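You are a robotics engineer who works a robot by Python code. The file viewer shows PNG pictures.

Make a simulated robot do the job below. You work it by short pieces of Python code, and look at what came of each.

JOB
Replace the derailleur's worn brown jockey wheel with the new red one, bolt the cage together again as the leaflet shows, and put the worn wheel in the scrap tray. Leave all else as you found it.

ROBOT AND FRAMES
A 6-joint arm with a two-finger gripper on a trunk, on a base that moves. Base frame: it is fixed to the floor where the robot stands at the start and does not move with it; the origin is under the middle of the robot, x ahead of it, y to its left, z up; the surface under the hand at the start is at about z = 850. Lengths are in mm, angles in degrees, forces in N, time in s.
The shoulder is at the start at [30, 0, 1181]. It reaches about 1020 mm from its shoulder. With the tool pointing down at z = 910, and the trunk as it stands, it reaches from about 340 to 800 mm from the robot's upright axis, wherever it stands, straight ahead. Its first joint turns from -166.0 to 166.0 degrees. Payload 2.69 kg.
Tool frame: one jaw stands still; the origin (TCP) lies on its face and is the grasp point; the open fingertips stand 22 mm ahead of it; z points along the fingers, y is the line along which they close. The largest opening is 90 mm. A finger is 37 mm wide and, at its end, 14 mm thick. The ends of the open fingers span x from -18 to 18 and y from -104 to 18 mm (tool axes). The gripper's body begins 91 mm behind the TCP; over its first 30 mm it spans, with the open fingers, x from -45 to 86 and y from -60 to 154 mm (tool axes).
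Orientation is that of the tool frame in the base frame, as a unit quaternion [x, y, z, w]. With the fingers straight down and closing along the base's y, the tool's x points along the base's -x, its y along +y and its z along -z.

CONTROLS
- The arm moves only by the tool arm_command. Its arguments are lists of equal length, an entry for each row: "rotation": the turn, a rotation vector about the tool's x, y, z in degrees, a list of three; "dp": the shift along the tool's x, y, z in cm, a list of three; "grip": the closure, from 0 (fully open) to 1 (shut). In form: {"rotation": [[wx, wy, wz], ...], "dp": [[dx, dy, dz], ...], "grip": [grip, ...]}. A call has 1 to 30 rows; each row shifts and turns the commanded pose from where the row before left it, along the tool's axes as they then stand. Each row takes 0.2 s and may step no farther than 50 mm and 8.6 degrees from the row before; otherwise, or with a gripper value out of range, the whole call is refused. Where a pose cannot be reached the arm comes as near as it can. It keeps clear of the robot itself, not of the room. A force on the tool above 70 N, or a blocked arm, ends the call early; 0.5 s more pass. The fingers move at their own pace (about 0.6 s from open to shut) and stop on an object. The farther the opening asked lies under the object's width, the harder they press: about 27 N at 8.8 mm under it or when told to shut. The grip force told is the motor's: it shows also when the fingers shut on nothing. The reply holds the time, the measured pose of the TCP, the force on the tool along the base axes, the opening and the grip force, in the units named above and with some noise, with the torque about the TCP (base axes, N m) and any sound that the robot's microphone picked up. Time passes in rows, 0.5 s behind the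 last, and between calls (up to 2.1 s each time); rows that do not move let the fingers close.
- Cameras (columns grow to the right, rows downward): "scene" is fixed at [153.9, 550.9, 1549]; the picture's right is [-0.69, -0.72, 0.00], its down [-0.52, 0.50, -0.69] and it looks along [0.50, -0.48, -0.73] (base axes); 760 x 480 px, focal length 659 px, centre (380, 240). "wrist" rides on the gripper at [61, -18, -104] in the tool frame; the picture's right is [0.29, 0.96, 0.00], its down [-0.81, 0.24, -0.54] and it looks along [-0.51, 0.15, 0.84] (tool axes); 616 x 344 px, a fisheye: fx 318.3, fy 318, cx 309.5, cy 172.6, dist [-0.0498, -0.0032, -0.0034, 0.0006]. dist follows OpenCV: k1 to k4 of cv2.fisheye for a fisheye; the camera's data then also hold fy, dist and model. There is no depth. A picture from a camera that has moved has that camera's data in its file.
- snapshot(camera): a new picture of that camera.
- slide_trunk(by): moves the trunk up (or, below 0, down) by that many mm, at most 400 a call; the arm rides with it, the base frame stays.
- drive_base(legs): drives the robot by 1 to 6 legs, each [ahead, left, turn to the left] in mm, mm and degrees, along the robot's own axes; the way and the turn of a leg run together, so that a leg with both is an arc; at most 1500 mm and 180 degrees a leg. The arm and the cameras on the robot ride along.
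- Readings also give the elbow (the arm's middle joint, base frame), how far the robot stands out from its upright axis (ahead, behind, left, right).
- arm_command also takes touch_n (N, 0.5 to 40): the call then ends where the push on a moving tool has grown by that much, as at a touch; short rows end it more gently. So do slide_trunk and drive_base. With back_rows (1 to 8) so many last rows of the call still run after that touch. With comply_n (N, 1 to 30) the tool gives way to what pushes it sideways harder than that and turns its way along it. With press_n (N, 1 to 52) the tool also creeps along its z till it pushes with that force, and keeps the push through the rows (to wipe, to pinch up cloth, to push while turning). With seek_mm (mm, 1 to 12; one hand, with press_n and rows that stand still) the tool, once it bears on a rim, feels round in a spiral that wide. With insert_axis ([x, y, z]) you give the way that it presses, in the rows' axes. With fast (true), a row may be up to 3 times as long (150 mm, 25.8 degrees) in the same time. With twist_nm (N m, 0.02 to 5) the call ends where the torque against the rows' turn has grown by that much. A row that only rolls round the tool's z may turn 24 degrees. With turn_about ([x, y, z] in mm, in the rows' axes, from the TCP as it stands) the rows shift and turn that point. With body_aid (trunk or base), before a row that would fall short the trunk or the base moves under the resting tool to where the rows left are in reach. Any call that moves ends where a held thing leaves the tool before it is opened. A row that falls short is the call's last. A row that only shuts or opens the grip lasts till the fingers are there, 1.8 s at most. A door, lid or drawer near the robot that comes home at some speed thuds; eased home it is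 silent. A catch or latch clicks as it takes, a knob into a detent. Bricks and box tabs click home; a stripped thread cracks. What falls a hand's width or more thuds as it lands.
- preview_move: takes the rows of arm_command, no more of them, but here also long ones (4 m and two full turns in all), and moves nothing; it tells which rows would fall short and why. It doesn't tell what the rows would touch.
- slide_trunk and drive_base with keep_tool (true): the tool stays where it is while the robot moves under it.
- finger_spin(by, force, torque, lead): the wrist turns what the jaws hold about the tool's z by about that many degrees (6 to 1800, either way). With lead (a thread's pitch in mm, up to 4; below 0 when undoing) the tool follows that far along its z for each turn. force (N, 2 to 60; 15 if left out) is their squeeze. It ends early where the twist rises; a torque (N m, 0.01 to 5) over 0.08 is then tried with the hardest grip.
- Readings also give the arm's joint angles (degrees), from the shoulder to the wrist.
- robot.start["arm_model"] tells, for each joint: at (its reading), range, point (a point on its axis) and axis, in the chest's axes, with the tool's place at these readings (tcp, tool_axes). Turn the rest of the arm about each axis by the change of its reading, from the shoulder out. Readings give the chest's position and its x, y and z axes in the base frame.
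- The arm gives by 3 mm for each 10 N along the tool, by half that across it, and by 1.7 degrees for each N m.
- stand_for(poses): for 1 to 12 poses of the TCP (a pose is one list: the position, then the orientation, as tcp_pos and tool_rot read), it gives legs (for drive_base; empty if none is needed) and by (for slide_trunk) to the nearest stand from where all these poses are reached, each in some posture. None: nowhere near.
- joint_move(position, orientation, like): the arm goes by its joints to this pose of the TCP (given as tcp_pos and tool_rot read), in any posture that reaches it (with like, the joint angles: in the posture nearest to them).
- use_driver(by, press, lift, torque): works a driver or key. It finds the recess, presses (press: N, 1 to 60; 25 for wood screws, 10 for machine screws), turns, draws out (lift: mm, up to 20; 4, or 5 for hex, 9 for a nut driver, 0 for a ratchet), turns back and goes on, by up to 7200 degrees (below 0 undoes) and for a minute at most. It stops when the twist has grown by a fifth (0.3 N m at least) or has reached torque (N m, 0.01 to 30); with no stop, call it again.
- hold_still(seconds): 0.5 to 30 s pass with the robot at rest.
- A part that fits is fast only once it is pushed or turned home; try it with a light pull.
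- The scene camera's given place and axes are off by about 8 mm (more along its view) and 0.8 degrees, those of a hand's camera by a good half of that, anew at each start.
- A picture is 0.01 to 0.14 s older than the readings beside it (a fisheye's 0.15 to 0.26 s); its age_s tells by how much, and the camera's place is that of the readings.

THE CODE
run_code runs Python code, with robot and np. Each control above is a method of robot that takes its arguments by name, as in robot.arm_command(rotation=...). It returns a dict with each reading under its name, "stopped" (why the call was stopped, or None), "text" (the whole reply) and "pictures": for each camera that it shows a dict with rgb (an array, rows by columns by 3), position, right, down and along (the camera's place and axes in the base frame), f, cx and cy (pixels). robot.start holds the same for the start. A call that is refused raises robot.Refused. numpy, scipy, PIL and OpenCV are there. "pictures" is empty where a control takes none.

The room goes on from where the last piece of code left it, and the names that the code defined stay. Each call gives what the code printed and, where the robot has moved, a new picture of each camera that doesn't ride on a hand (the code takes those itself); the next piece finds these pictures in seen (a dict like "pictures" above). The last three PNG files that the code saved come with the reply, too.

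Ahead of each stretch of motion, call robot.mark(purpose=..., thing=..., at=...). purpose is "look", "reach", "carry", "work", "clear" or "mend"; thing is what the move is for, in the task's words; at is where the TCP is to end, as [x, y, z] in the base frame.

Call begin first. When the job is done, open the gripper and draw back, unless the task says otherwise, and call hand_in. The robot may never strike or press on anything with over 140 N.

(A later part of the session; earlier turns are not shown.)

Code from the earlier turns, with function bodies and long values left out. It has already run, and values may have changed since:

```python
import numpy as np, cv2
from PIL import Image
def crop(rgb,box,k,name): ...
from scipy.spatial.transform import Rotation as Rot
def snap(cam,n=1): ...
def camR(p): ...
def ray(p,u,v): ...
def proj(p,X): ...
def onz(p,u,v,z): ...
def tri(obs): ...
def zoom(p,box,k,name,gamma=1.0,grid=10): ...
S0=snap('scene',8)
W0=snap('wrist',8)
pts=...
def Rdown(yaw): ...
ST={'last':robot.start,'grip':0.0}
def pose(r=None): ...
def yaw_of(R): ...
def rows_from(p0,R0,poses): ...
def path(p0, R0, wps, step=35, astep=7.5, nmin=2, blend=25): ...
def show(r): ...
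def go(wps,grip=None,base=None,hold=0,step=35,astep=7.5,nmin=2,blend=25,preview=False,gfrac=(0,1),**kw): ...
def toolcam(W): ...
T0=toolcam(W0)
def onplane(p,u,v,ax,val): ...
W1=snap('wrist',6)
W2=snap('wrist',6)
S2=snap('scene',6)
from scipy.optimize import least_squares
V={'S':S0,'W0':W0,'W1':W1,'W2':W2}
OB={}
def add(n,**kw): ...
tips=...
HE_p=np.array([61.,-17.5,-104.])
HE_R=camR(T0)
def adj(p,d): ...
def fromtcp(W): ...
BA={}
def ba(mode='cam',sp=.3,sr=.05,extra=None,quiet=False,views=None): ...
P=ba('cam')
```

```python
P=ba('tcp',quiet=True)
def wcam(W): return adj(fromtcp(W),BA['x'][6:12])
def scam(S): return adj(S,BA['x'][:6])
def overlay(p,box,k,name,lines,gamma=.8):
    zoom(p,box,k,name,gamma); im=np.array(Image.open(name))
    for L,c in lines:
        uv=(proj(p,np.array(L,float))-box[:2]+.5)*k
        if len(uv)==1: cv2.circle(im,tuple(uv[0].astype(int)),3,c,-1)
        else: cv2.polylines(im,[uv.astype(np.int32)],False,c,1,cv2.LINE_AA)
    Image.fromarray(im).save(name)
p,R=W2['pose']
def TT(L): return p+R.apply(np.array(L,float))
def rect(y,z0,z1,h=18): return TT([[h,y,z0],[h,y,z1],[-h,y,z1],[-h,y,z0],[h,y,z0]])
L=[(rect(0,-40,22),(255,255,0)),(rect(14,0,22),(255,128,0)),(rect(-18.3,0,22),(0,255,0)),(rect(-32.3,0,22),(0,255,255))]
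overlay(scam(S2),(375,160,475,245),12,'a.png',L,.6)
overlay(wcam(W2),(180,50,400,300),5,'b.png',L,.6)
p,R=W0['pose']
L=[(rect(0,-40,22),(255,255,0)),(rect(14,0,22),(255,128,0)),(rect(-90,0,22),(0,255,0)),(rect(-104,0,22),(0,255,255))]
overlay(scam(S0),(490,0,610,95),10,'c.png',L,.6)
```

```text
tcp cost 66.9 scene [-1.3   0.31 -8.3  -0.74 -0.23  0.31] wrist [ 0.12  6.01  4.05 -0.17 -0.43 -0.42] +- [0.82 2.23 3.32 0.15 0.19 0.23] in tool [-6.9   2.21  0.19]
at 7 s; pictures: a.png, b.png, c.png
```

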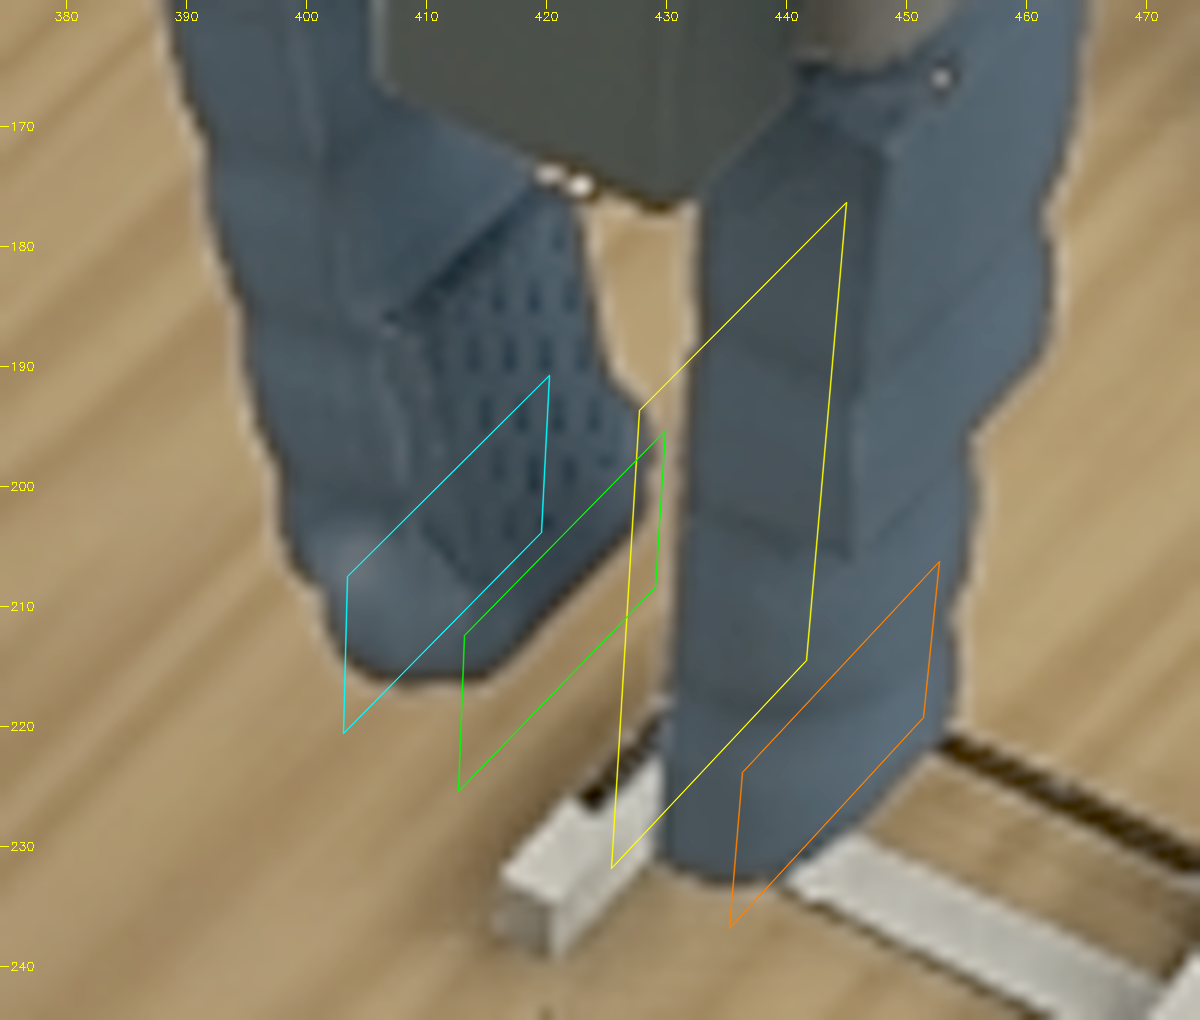

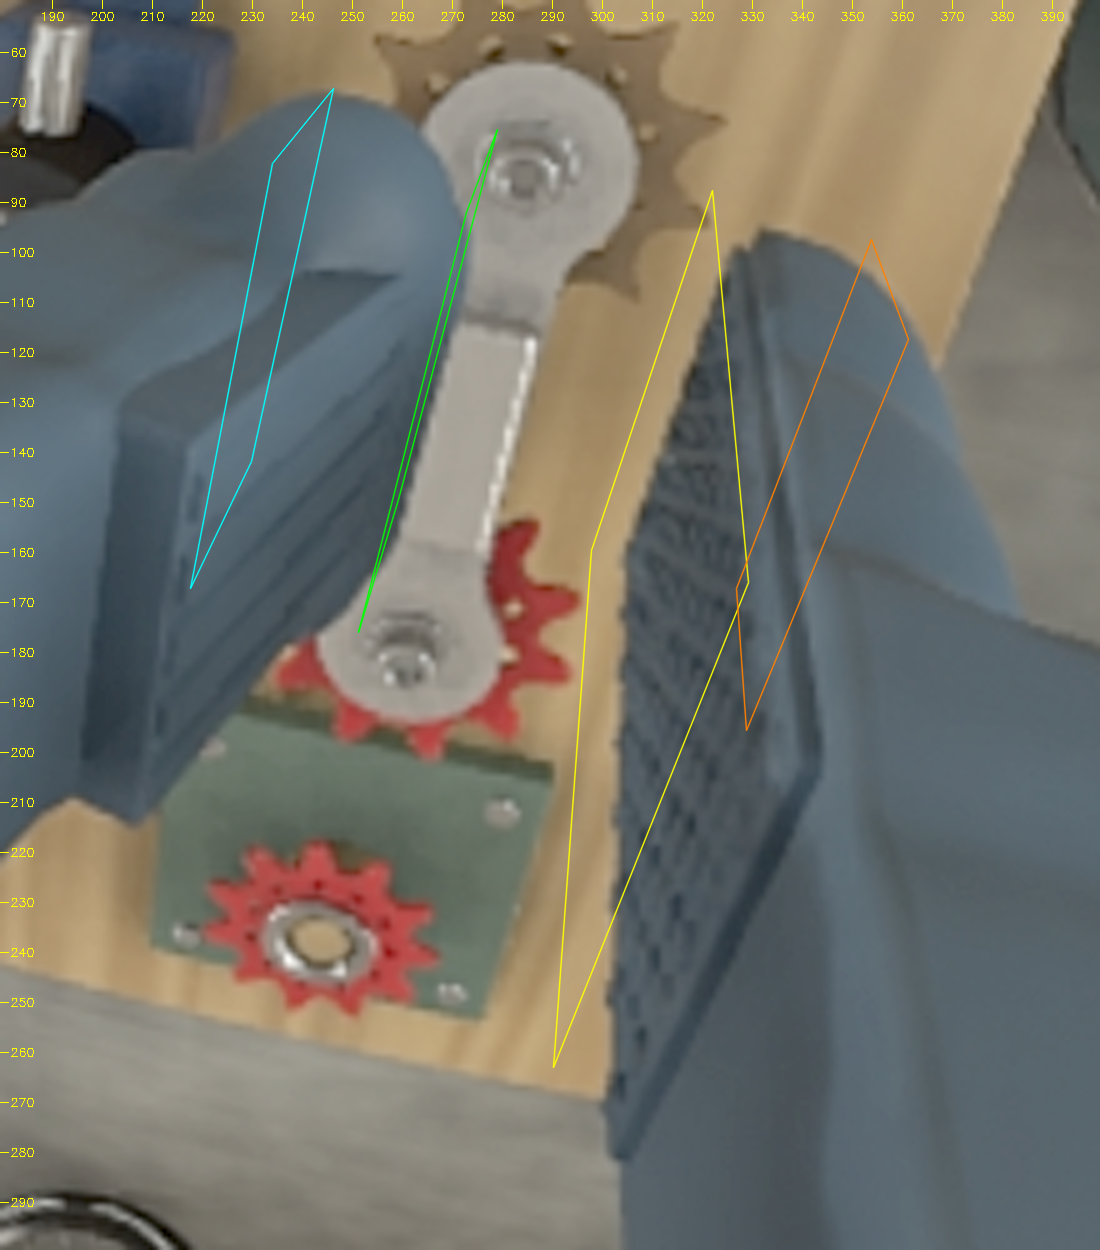

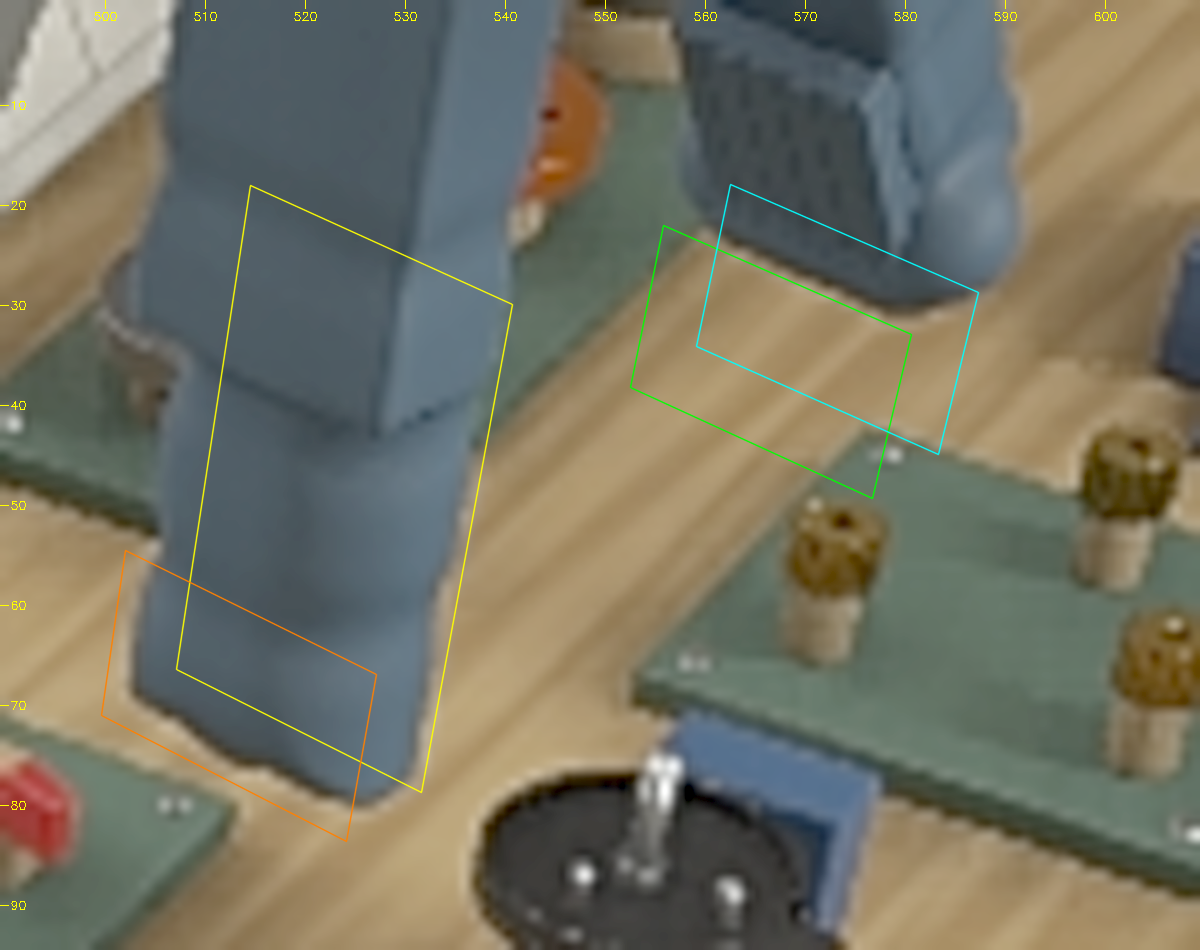

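```python
add('rib1',S=(415.6,265.8),W2=(287,117),W0=(462.3,94.6)); add('rib2',S=(402,282),W2=(277,160),W0=(484,99))
add('rib3',S=(392.5,277),W2=(260.7,157.3),W0=(481.7,110.7)); add('rib4',S=(406.3,261),W2=(271,114.3),W0=(459.6,105.8))
add('discB',S=(420.1,256.2),W1=(315.1,96.7),W2=(285.2,82),W0=(444.1,95.3)); add('discR',S=(387,293),W2=(261.6,178),W0=(493.4,106.7))
P=ba('tcp',quiet=True)
for n in ['boltBrown','boltRed','discB','discR','rib1','rib2','rib3','rib4','tooth9','tooth5','newwheel','hole1','hole2','blueC1','g1','rail1','keytip']: print(n,P[n],{v:tuple(np.round(proj(BA['C'][v],P[n])-uv,1).tolist()) for v,uv in OB[n].items()})
def circ(c,r,n=40): a=np.linspace(0,2*np.pi,n); return np.asarray(c)+r*np.c_[np.cos(a),np.sin(a),0*a]
L=[]
for b,d in (('boltBrown','discB'),('boltRed','discR')):
    c=np.r_[P[b][:2],P[d][2]]; L+=[(circ(c,13.5),(255,255,0)),(circ(c+[0,0,1],6),(0,255,255)),(circ(P[b],4.25),(0,255,0))]
overlay(BA['C']['W2'],(230,50,330,205),8,'a.png',L,1)
overlay(BA['C']['S'],(360,235,445,315),14,'b.png',L,1)
```

```text
tcp cost 100.9 scene [-0.95 -0.38 -8.41 -0.81 -0.28  0.35] wrist [-0.69  5.32  4.02 -0.29 -0.34 -0.4 ] +- [0.78 2.17 3.26 0.14 0.18 0.23] in tool [-6.57  1.26  0.54]
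boltBrown [521.44 134.01 924.87] {'S': (0.0, 0.3), 'W0': (0.5, 0.8), 'W1': (-0.1, -0.0), 'W2': (0.3, -0.2)}
boltRed [507.17 206.87 925.84] {'S': (0.2, 0.1), 'W0': (1.0, 0.4), 'W2': (0.0, -0.4)}
discB [521.63 134.14 918.7 ] {'S': (-0.4, -0.4), 'W1': (0.3, -0.4), 'W2': (-0.2, 0.3), 'W0': (-0.5, -0.2)}
discR [507.57 206.82 919.17] {'S': (-0.2, -0.1), 'W2': (0.1, -0.1), 'W0': (0.1, -0.0)}
rib1 [511.01 153.3  923.73] {'S': (-0.2, -0.1), 'W2': (0.1, 0.2), 'W0': (-0.4, -0.1)}
rib2 [504.09 184.68 924.39] {'S': (-0.3, -0.0), 'W2': (0.3, -0.1), 'W0': (0.1, 0.3)}
rib3 [516.12 187.34 925.77] {'S': (0.8, 0.0), 'W2': (-1.3, -0.0), 'W0': (0.3, -1.6)}
rib4 [522.16 155.58 925.34] {'S': (1.5, 0.0), 'W2': (-1.6, -0.1), 'W0': (0.5, -1.9)}
tooth9 [526.07 109.24 914.09] {'S': (-0.1, 0.0), 'W1': (-0.6, 0.4), 'W2': (0.5, 0.4), 'W0': (-0.7, -0.2)}
tooth5 [499.72 146.95 912.82] {'S': (-0.4, -0.1), 'W1': (0.0, 0.1), 'W2': (0.1, -0.1), 'W0': (0.1, -0.2)}
newwheel [492.99 310.59 882.23] {'S': (0.0, 0.0), 'W0': (-0.1, -0.1), 'W2': (-0.1, 0.1)}
hole1 [591.34 301.8  867.42] {'S': (-0.0, -0.0), 'W0': (0.0, -0.1)}
hole2 [585.91 331.3  866.98] {'S': (-0.1, -0.1), 'W0': (0.0, -0.2)}
blueC1 [583.15 131.67 854.18] {'S': (-0.1, -0.0), 'W0': (-0.2, 0.2), 'W2': (0.2, 0.1)}
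g1 [467.76 277.67 861.09] {'S': (0.1, 0.0), 'W0': (-0.1, 0.1), 'W1': (0.3, -0.2), 'W2': (-0.4, 0.0)}
rail1 [510.82  54.17 863.09] {'S': (0.0, 0.0), 'W0': (0.0, 0.0)}
keytip [502.92   3.96 865.42] {'S': (0.2, 0.1), 'W0': (0.0, 0.2)}
at 7 s; pictures: a.png, b.png
```

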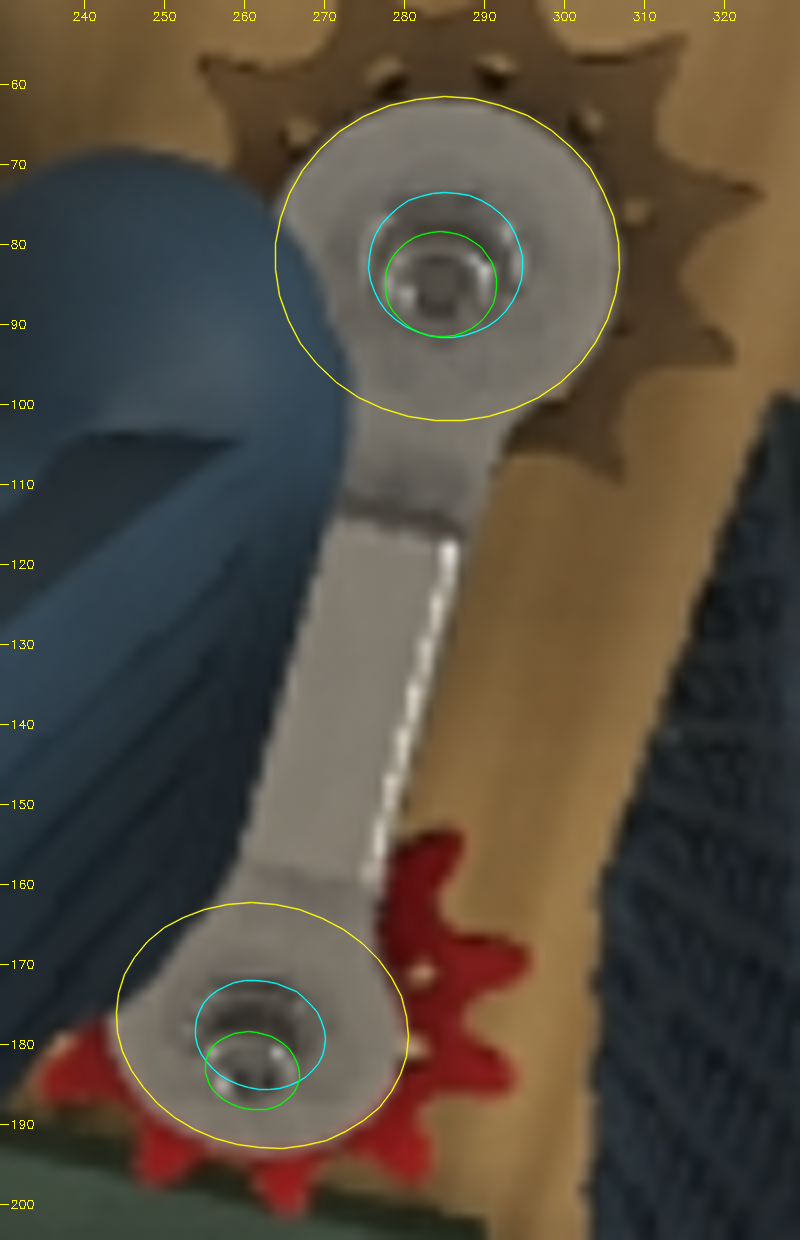

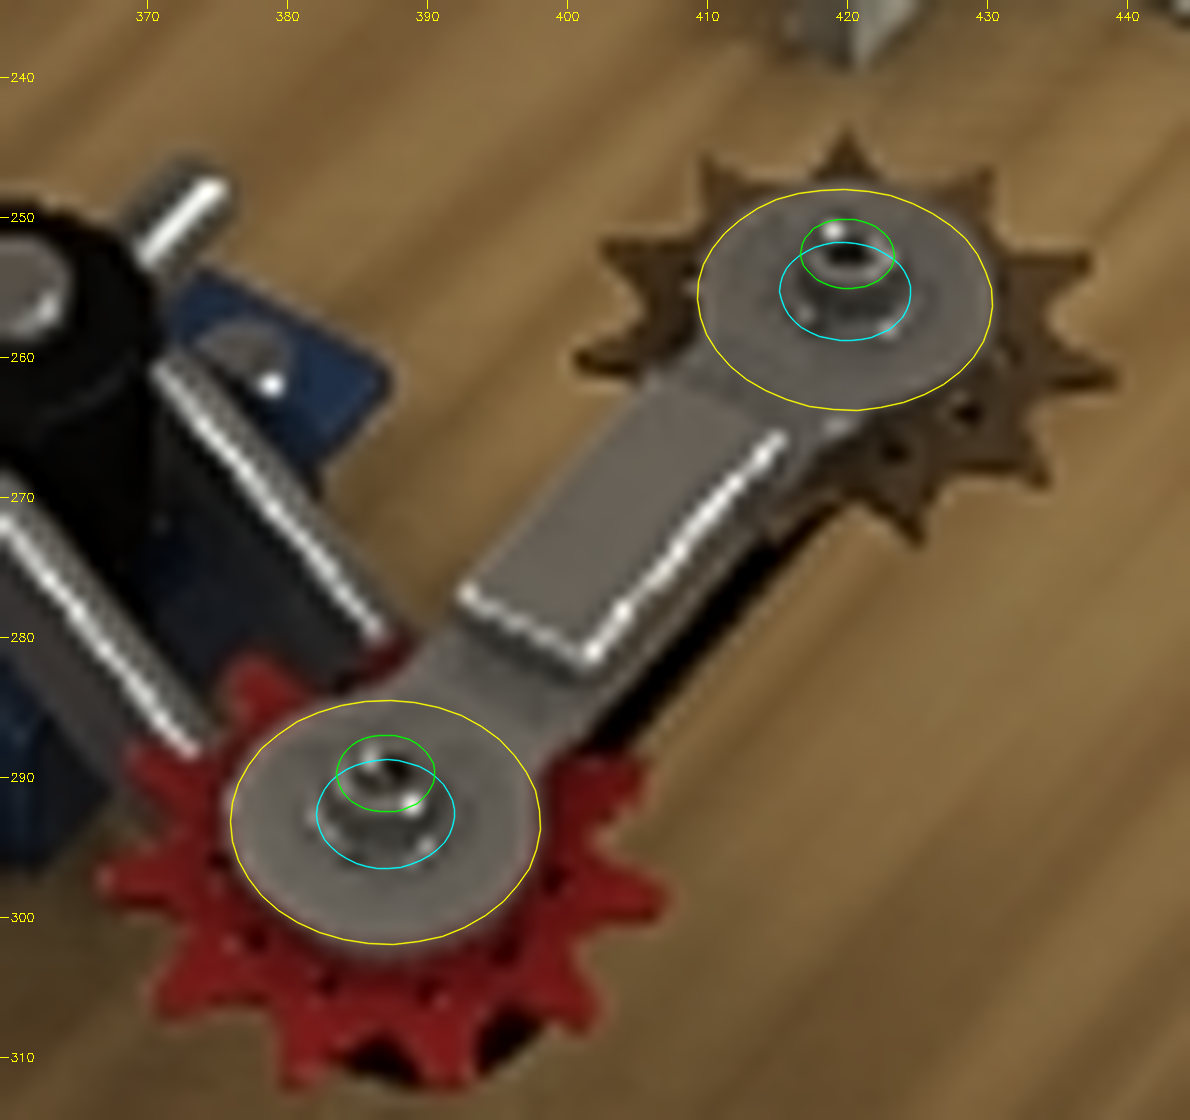

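```python
BB=np.array([521.4,134.0]); BR=np.array([507.3,206.8])
def at(c,off,yaw,z):
    R=Rdown(yaw); return (np.r_[c[:2],z]-R.apply([off[0],off[1],0]),R)
robot.mark(purpose='reach',thing='cage bolt over the worn wheel',at=[512,128,942])
r=go([at(BB,(-10,-6.5),58,957)],hold=2)
W3=snap('wrist',6); W3['pose']=pose(); S3=snap('scene',6)
print(toolcam(W3)['position'],ST['cmd'][0])
c=np.r_[BB,918.8]; L=[(circ(c,13.5),(255,255,0)),(circ(c+[0,0,1],6),(0,255,255)),(circ(c+[0,0,6.2],4.25),(0,255,0))]
overlay(wcam(W3),(220,70,360,220),8,'a.png',L,.8)
zoom(W3,(0,0,616,344),2,'b.png',.9,grid=50)
```

```text
t 8.6 pos [510.5 130.4 959.1] yaw 58.15 tilt [0.03 0.41] F [0.8, -1.1, 0.3] M [0.02, -0.02, -0.01] w 18.3 gf 0.1 stop None
   > mean force: [-0.09, 0.49, 0.5]
   > joints allow a turn about the tool's z of: [210.0, -130.0]
[  62.46  -17.8  -104.36] [510.59 128.96 957.  ]
at 9 s; pictures: scene, a.png, b.png
```

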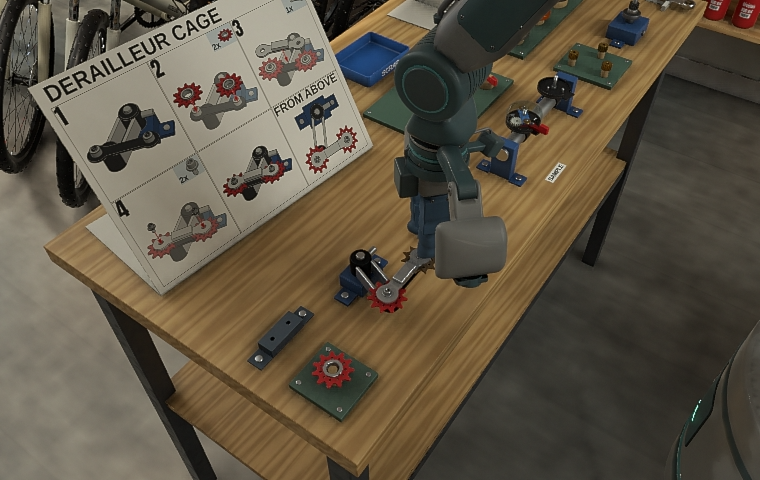

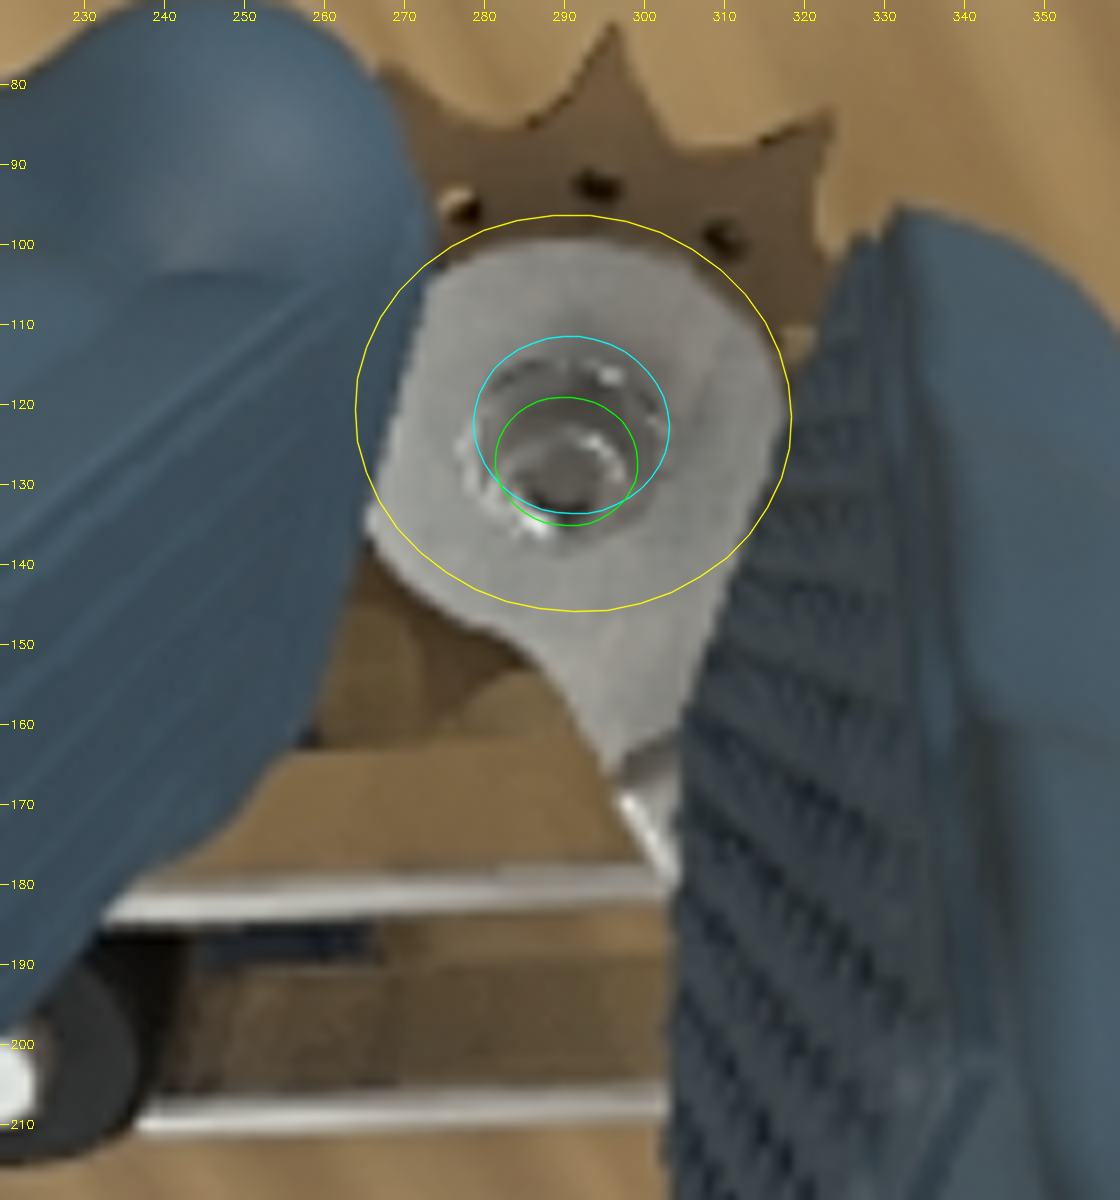

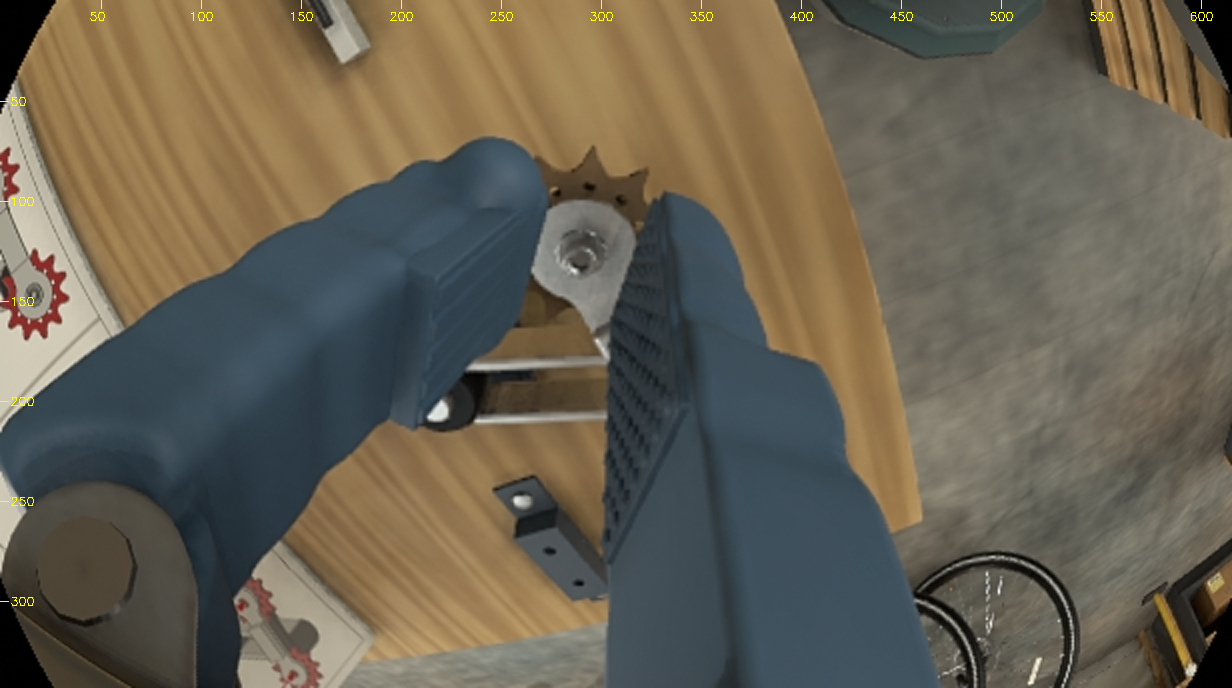

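```python
zoom(W3,(240,230,310,305),12,'a.png',.8)
zoom(W3,(265,90,325,155),16,'b.png',1.2)
V['W3']=W3
add('boltBrown',W3=(289.5,129.8)); add('discB',W3=(290.3,124.3)); add('hbolt1',W3=(260.5,250)); add('hole1',W3=(274,275)); add('hole2',W3=(289,291))
def addteeth(v,l,cam):
    for uv in l:
        d={n:np.linalg.norm(proj(cam,BA['P'][n])-uv) for n in BA['P'] if n.startswith('tooth')}; n=min(d,key=d.get)
        if d[n]<7: add(n,**{v:uv})
addteeth('W3',[(296,72.3),(323.8,83.7),(268,77.5),(274,160)],wcam(W3))
del OB['rib3'],OB['rib4']
def rep(ns):
    for n in ns: print(n,BA['P'][n],{v:tuple(np.round(proj(BA['C'][v],BA['P'][n])-uv,1).tolist()) for v,uv in OB[n].items()})
for m in ('cam','tcp'):
    P=ba(m,quiet=True,sp=.5,sr=.1); rep(['boltBrown','boltRed','discB','hole1','hole2','hbolt1','newwheel','blueC1']); print(BA['x'][12:12+6*4].reshape(-1,6))
```

```text
cam cost 63.1 scene [-1.71  0.48 -3.07 -0.52 -0.11  0.25] wrist [ 0.2   6.72  3.56 -0.22 -0.29 -0.55] +- [0.82 2.18 3.2  0.15 0.2  0.26] in tool [-7.2   2.38 -0.6 ]
boltBrown [520.73 132.68 929.76] {'S': (0.2, 0.4), 'W0': (0.6, 0.6), 'W1': (-0.1, -0.1), 'W2': (0.2, -0.3), 'W3': (0.0, 0.0)}
boltRed [506.76 204.77 930.14] {'S': (0.4, 0.2), 'W0': (0.9, 0.4), 'W2': (-0.1, -0.4)}
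discB [520.85 132.78 923.47] {'S': (-0.2, -0.3), 'W1': (0.4, -0.6), 'W2': (-0.2, 0.2), 'W0': (-0.4, -0.5), 'W3': (-0.1, 0.2)}
hole1 [590.25 298.57 872.31] {'S': (-0.1, -0.1), 'W0': (-0.2, 0.2), 'W3': (0.3, -0.1)}
hole2 [584.53 327.88 872.02] {'S': (-0.1, -0.1), 'W0': (0.0, -0.1), 'W3': (0.1, -0.1)}
hbolt1 [595.51 272.14 861.75] {'S': (-0.0, -0.1), 'W0': (-0.1, 0.2), 'W3': (0.2, -0.1)}
newwheel [492.87 307.42 886.61] {'S': (-0.0, 0.0), 'W0': (-0.3, -0.0), 'W2': (0.0, 0.2)}
blueC1 [581.6  130.18 860.3 ] {'S': (0.1, 0.0), 'W0': (-0.2, 0.1), 'W2': (0.0, 0.1)}
[[ 0.09 -0.03 -0.13 -0.01  0.04 -0.08]
 [-0.08  0.07  0.25  0.    0.04 -0.07]
 [ 0.4   0.22 -0.13 -0.09 -0.26  1.12]
 [-0.42 -0.13  0.11  0.07  0.05 -0.1 ]]
tcp cost 57.4 scene [-3.08  0.18 -6.1  -0.65 -0.09  0.35] wrist [ 0.09  6.09  3.72 -0.26 -0.35 -0.4 ] +- [0.83 2.18 3.22 0.15 0.2  0.25] in tool [-6.81  2.15 -0.13]
boltBrown [520.88 133.91 928.01] {'S': (0.2, 0.3), 'W0': (0.6, 0.7), 'W1': (-0.1, -0.1), 'W2': (0.1, -0.2), 'W3': (0.0, -0.0)}
boltRed [506.92 206.35 928.5 ] {'S': (0.4, 0.2), 'W0': (0.9, 0.4), 'W2': (-0.1, -0.3)}
discB [520.99 134.02 921.65] {'S': (-0.2, -0.3), 'W1': (0.4, -0.6), 'W2': (-0.3, 0.2), 'W0': (-0.4, -0.5), 'W3': (-0.1, 0.2)}
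hole1 [590.9  300.6  870.54] {'S': (-0.1, -0.1), 'W0': (-0.2, 0.1), 'W3': (0.2, -0.0)}
hole2 [585.2  330.06 870.32] {'S': (-0.1, -0.1), 'W0': (0.0, -0.1), 'W3': (0.0, -0.0)}
hbolt1 [596.14 274.06 859.85] {'S': (-0.1, -0.1), 'W0': (-0.0, 0.1), 'W3': (0.1, -0.1)}
newwheel [493.1 309.6 885. ] {'S': (-0.0, 0.0), 'W0': (-0.3, 0.0), 'W2': (0.0, 0.1)}
blueC1 [582.   131.45 858.05] {'S': (0.1, 0.0), 'W0': (-0.1, 0.1), 'W2': (0.0, 0.1)}
[[ 0.22  0.05 -0.   -0.01  0.09 -0.11]
 [-0.35  0.14 -0.03 -0.03 -0.01 -0.06]
 [ 0.32  0.41  0.03 -0.08 -0.25  0.84]
 [-0.19 -0.51  0.1   0.11  0.06 -0.07]]
at 9 s; pictures: a.png, b.png
```

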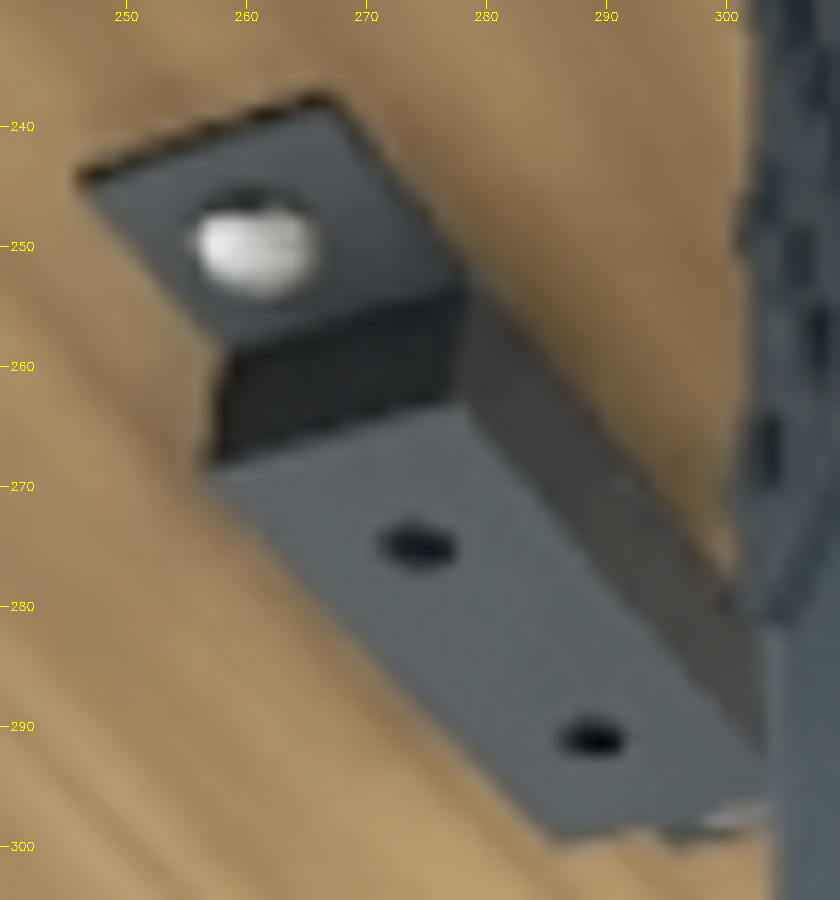

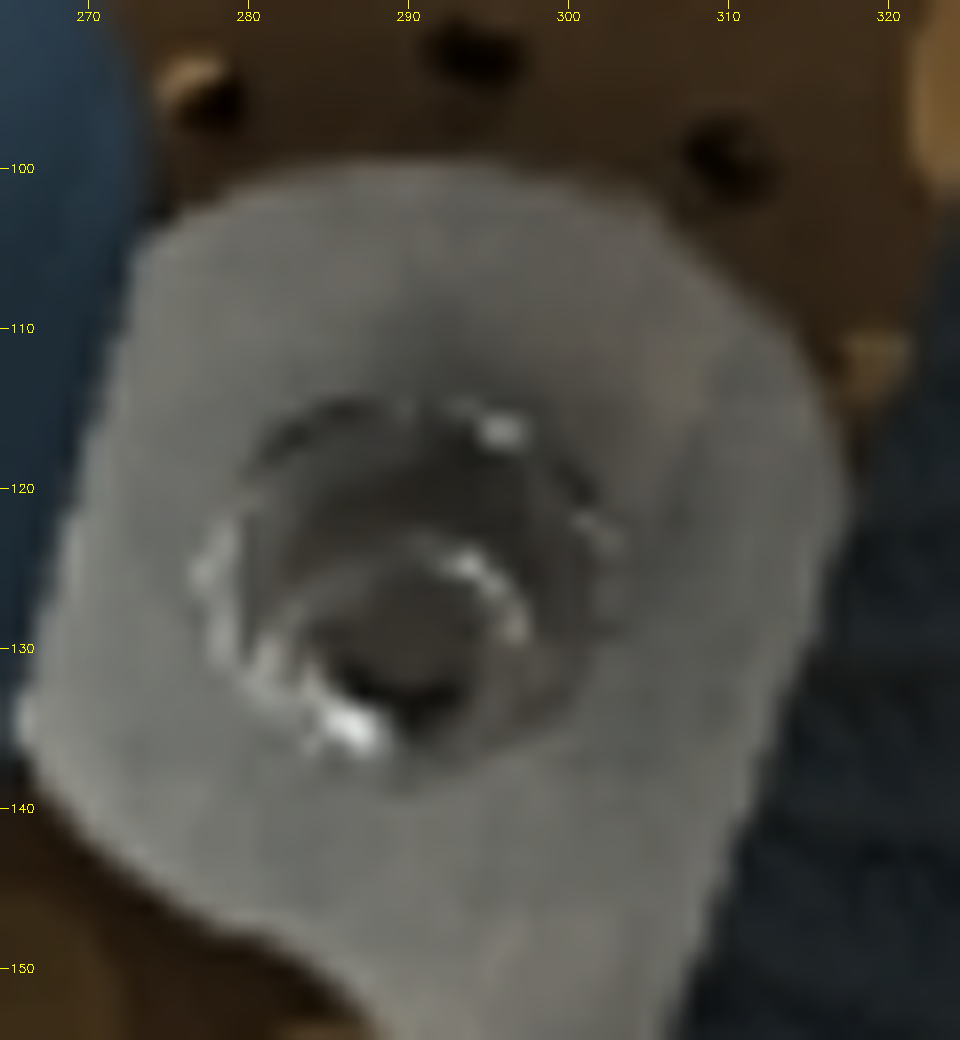

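```python
BB=np.array([520.9,133.9])
def rel(d=(0,0,0),n=1,grip=None,hold=0,rot=(0,0,0),**kw):
    # d in tool mm, spread over n rows
    g=ST['grip'] if grip is None else grip
    r=robot.arm_command(rotation=[[x/n for x in rot]]*n+[[0,0,0]]*hold,dp=[[x/10/n for x in d]]*n+[[0,0,0]]*hold,grip=[g]*(n+hold),**kw)
    ST['last']=r; ST['grip']=g; ST['cmd']=None; show(r); return r
ST['cmd']=None
p1=at(BB,(-10,-6.2),58,951); p2=at(BB,(-10,-6.2),58,938)
r=go([p1,p2],step=2,blend=0,touch_n=2)
W4=snap('wrist',6); W4['pose']=pose(); print(toolcam(W4)['position'])
c=np.r_[BB,921.6]; L=[(circ(c,13.5),(255,255,0)),(circ(c+[0,0,1],6),(0,255,255)),(circ(c+[0,0,6.2],4.25),(0,255,0))]
overlay(wcam(W4),(220,70,360,220),8,'a.png',L,.8)
```

```text
t 11.8 pos [510.8 127.6 940.1] yaw 57.64 tilt [-0.19 -0.37] F [0.2, 0.7, 0.4] M [-0.01, 0.0, 0.04] w 18.3 gf 0.0 stop stopped in row 13: the force on the tool changed by as much as was asked; the commanded pose now lies on the row's line, as far along as the tool got
   > joints allow a turn about the tool's z of: [210.0, -130.0]
   > stopped in row 13: the force on the tool changed by as much as was asked; the commanded pose now lies on the row's line, as far along as the tool got
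[  61.25  -18.16 -103.15]
at 12 s; pictures: scene, a.png
```

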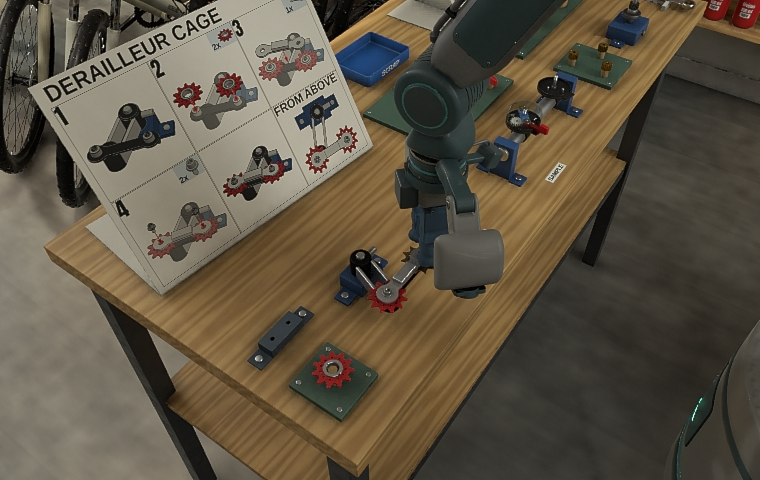

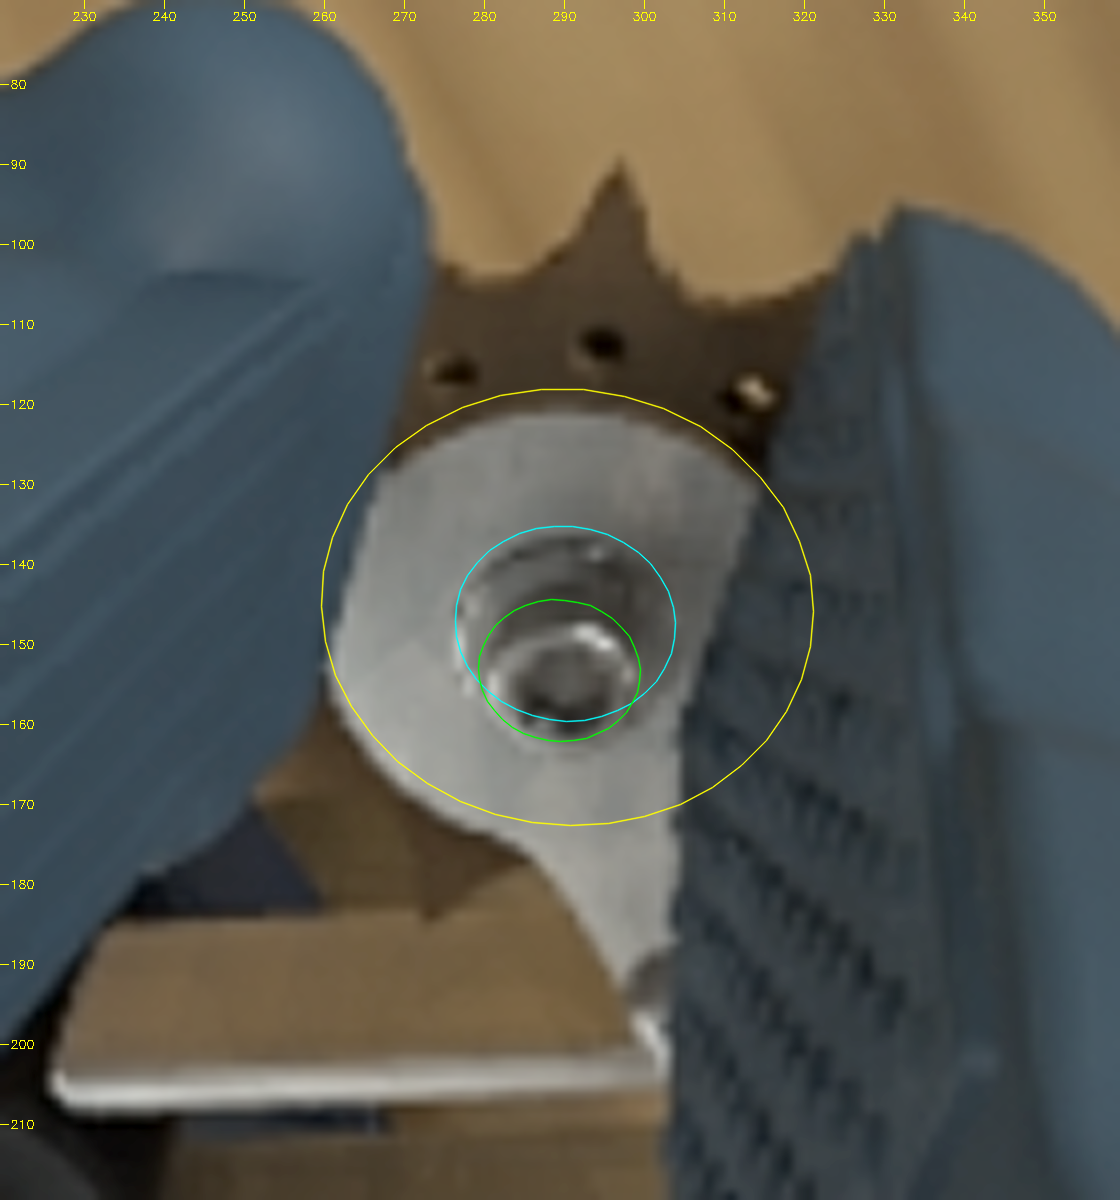

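```python
# keep track of the commanded pose, which carries over between calls
C3=at(np.array([521.4,134.0]),(-10,-6.5),58,957); M3=W3['pose']; tg=at(BB,(-10,-6.2),58,940.1)
Rc=C3[1]*M3[1].inv()*tg[1]; pc=C3[0]+(C3[1]*M3[1].inv()).apply(tg[0]-M3[0]); pc[2]=940.1
ST['cmd']=(pc,Rc); print(pc,yaw_of(Rc))
import re
def run(ps,gs,**kw):
    p0,R0=ST['cmd']; rot,dp=rows_from(p0,R0,ps)
    if np.isscalar(gs): gs=[gs]*len(ps)
    quiet=kw.pop('quiet',False)
    r=robot.arm_command(rotation=rot,dp=dp,grip=[float(g) for g in gs],**kw); ST['last']=r; ST['grip']=gs[-1]
    pm,Rm=pose(r)
    if r['stopped']:
        m=re.search(r'row (\d+)',r['stopped']); k=int(m.group(1)) if m else len(ps); ST['grip']=gs[min(k,len(gs))-1]
        Q=[(p0,R0)]+list(ps); best=None
        for i in range(min(k,len(ps))):
            rv=(Q[i][1].inv()*Q[i+1][1]).as_rotvec()
            for t in np.linspace(0,1,21):
                q=(Q[i][0]+(Q[i+1][0]-Q[i][0])*t,Q[i][1]*Rot.from_rotvec(rv*t))
                e=np.linalg.norm(q[0]-pm)**2+np.degrees((q[1].inv()*Rm).magnitude())**2
                if best is None or e<best[0]: best=(e,q)
        ST['cmd']=best[1]
    elif 'press_n' in kw or 'comply_n' in kw: ST['cmd']=(pm,ps[-1][1])
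    else: ST['cmd']=ps[-1]
    if not quiet: show(r); print('   cmd',ST['cmd'][0],'yaw %.2f'%yaw_of(ST['cmd'][1]))
    return r
def show(r):
    p,R=pose(r); z=R.apply([0,0,1]); F=np.array(r.get('mean force',r['wrist_force']))
    print('t',r['time_s'],'pos',p,'yaw %.2f'%yaw_of(R),'tilt',np.degrees(z[:2]),'F',F,'Ftool',R.inv().apply(F),'M',r['moment'],'w',r['gripper_width'],'gf',r['grasp_force'],'stop',(r['stopped'] or '')[:70])
    known=('time_s','tcp_pos','tool_rot','wrist_force','moment','gripper_width','grasp_force','joint','elbow','trunk travel','robot x','stands out','chest ','mean force','stopped in')
    for l in r['text'].split('\n'):
        if not l.startswith(known): print('   >',l)
def go(wps,grip=None,hold=0,step=35,astep=7.5,nmin=2,blend=25,preview=False,gfrac=(0,1),**kw):
    p0,R0=ST['cmd']; ps=path(p0,R0,wps,step,astep,nmin,blend); n=len(ps); ps=ps+[ps[-1]]*hold
    g0=ST['grip']; g1=g0 if grip is None else grip
    gs=[float(g0+(g1-g0)*np.clip(((i+1)/n-gfrac[0])/(gfrac[1]-gfrac[0]),0,1)) for i in range(len(ps))]
    if preview:
        rot,dp=rows_from(p0,R0,ps); return robot.preview_move(rotation=rot,dp=dp,grip=gs)['text']
    return run(ps,gs,**kw)
def wsnap(n=6):
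    W=snap('wrist',n); W['pose']=pose(); W['cmd']=ST['cmd']; return W
ps=[at(BB,(-9,-6.2),58,941.4),at(BB,(-8.5,-6.0),58,941.4)]+[at(BB,(-8.5,-6.0+.5*i),58,941.4) for i in range(1,13)]
r=run(ps,.8,touch_n=1.8)
W5=wsnap(); print(toolcam(W5)['position'])
zoom(W5,(220,70,360,220),8,'a.png',.8)
```

```text
[510.42 127.13 940.1 ] 57.846881338962994
t 14.2 pos [512.8 130.  942.5] yaw 58.31 tilt [-0.07  0.36] F [ 0.1 -1.6  0.2] Ftool [ 1.31 -0.92 -0.21] M [0.0, 0.0, -0.03] w 18.3 gf 0.1 stop stopped in row 10: the force on the tool changed by as much as was ask
   cmd [512.33 129.24 941.4 ] yaw 58.00
[  61.83  -18.17 -103.77]
at 14 s; pictures: scene, a.png
```

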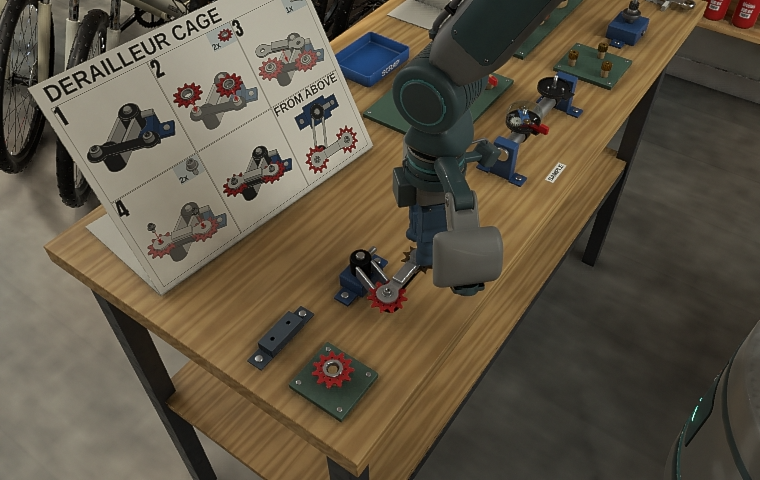

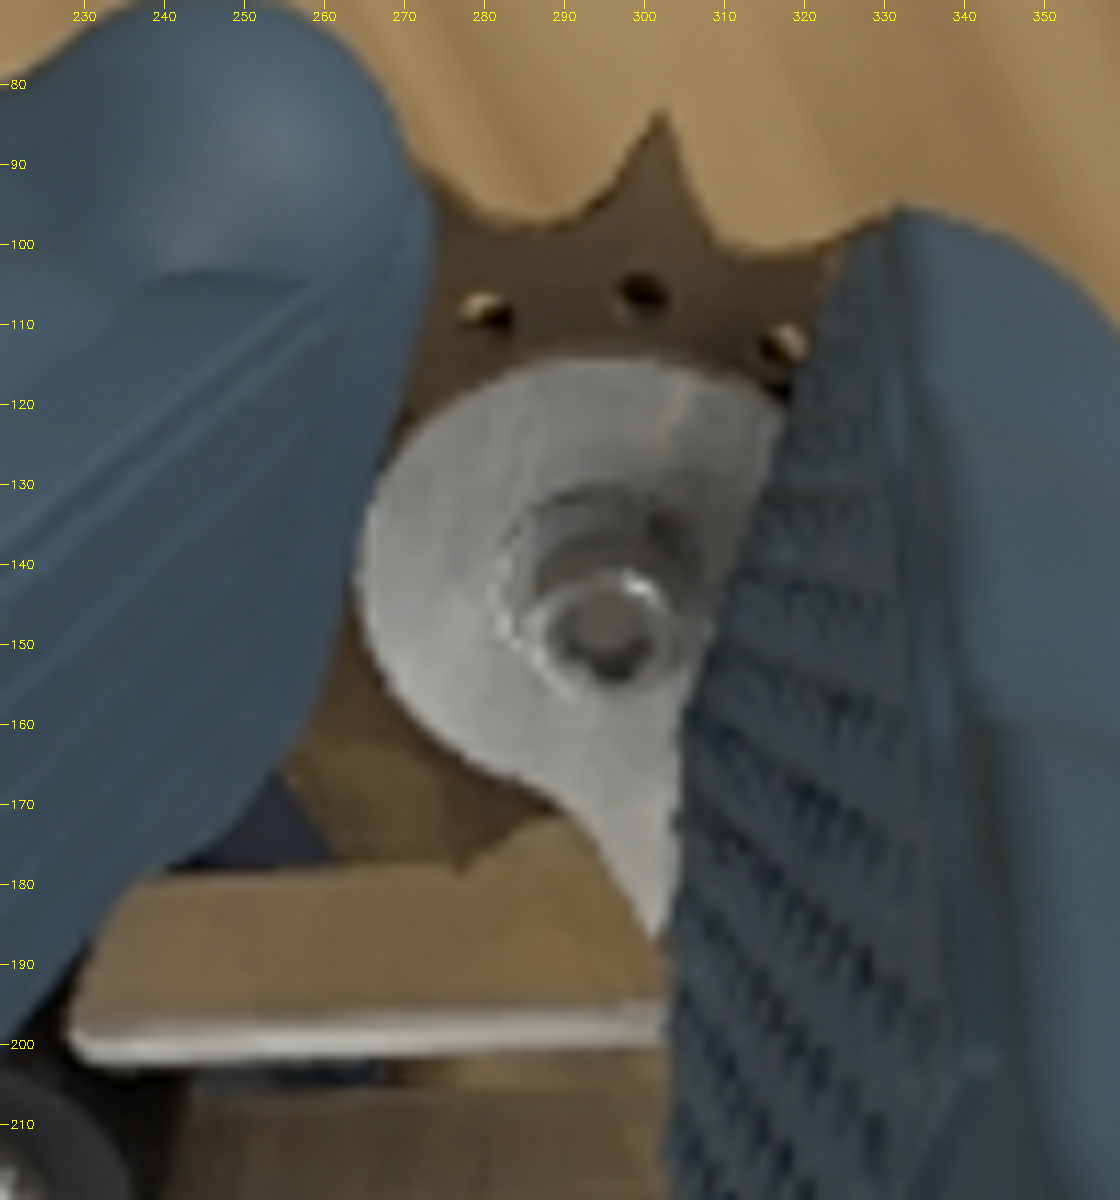

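```python
c=ST['cmd']; c=(c[0]-[0,0,.8],c[1])
r=run([c]*7,[.85,.88,.91,.94,1,1,1])
r=robot.hold_still(seconds=.6); ST['last']=r; show(r)
W6=wsnap(); print(toolcam(W6)['position'])
zoom(W6,(220,70,360,220),8,'a.png',.8)
```

```text
t 16.1 pos [512.9 128.5 940.6] yaw 58.15 tilt [ 0.01 -0.26] F [-0.64  0.3  -0.04] Ftool [0.08 0.7  0.04] M [0.0, 0.01, 0.0] w 0.3 gf 20.8 stop 
   cmd [512.33 129.24 940.6 ] yaw 58.00
t 16.7 pos [512.8 128.4 940.6] yaw 58.15 tilt [ 0.01 -0.26] F [-0.19  0.64 -0.03] Ftool [-0.44  0.5   0.03] M [0.0, 0.0, 0.01] w 0.3 gf 20.9 stop 
[  60.93  -18.21 -103.73]
at 17 s; pictures: scene, a.png
```

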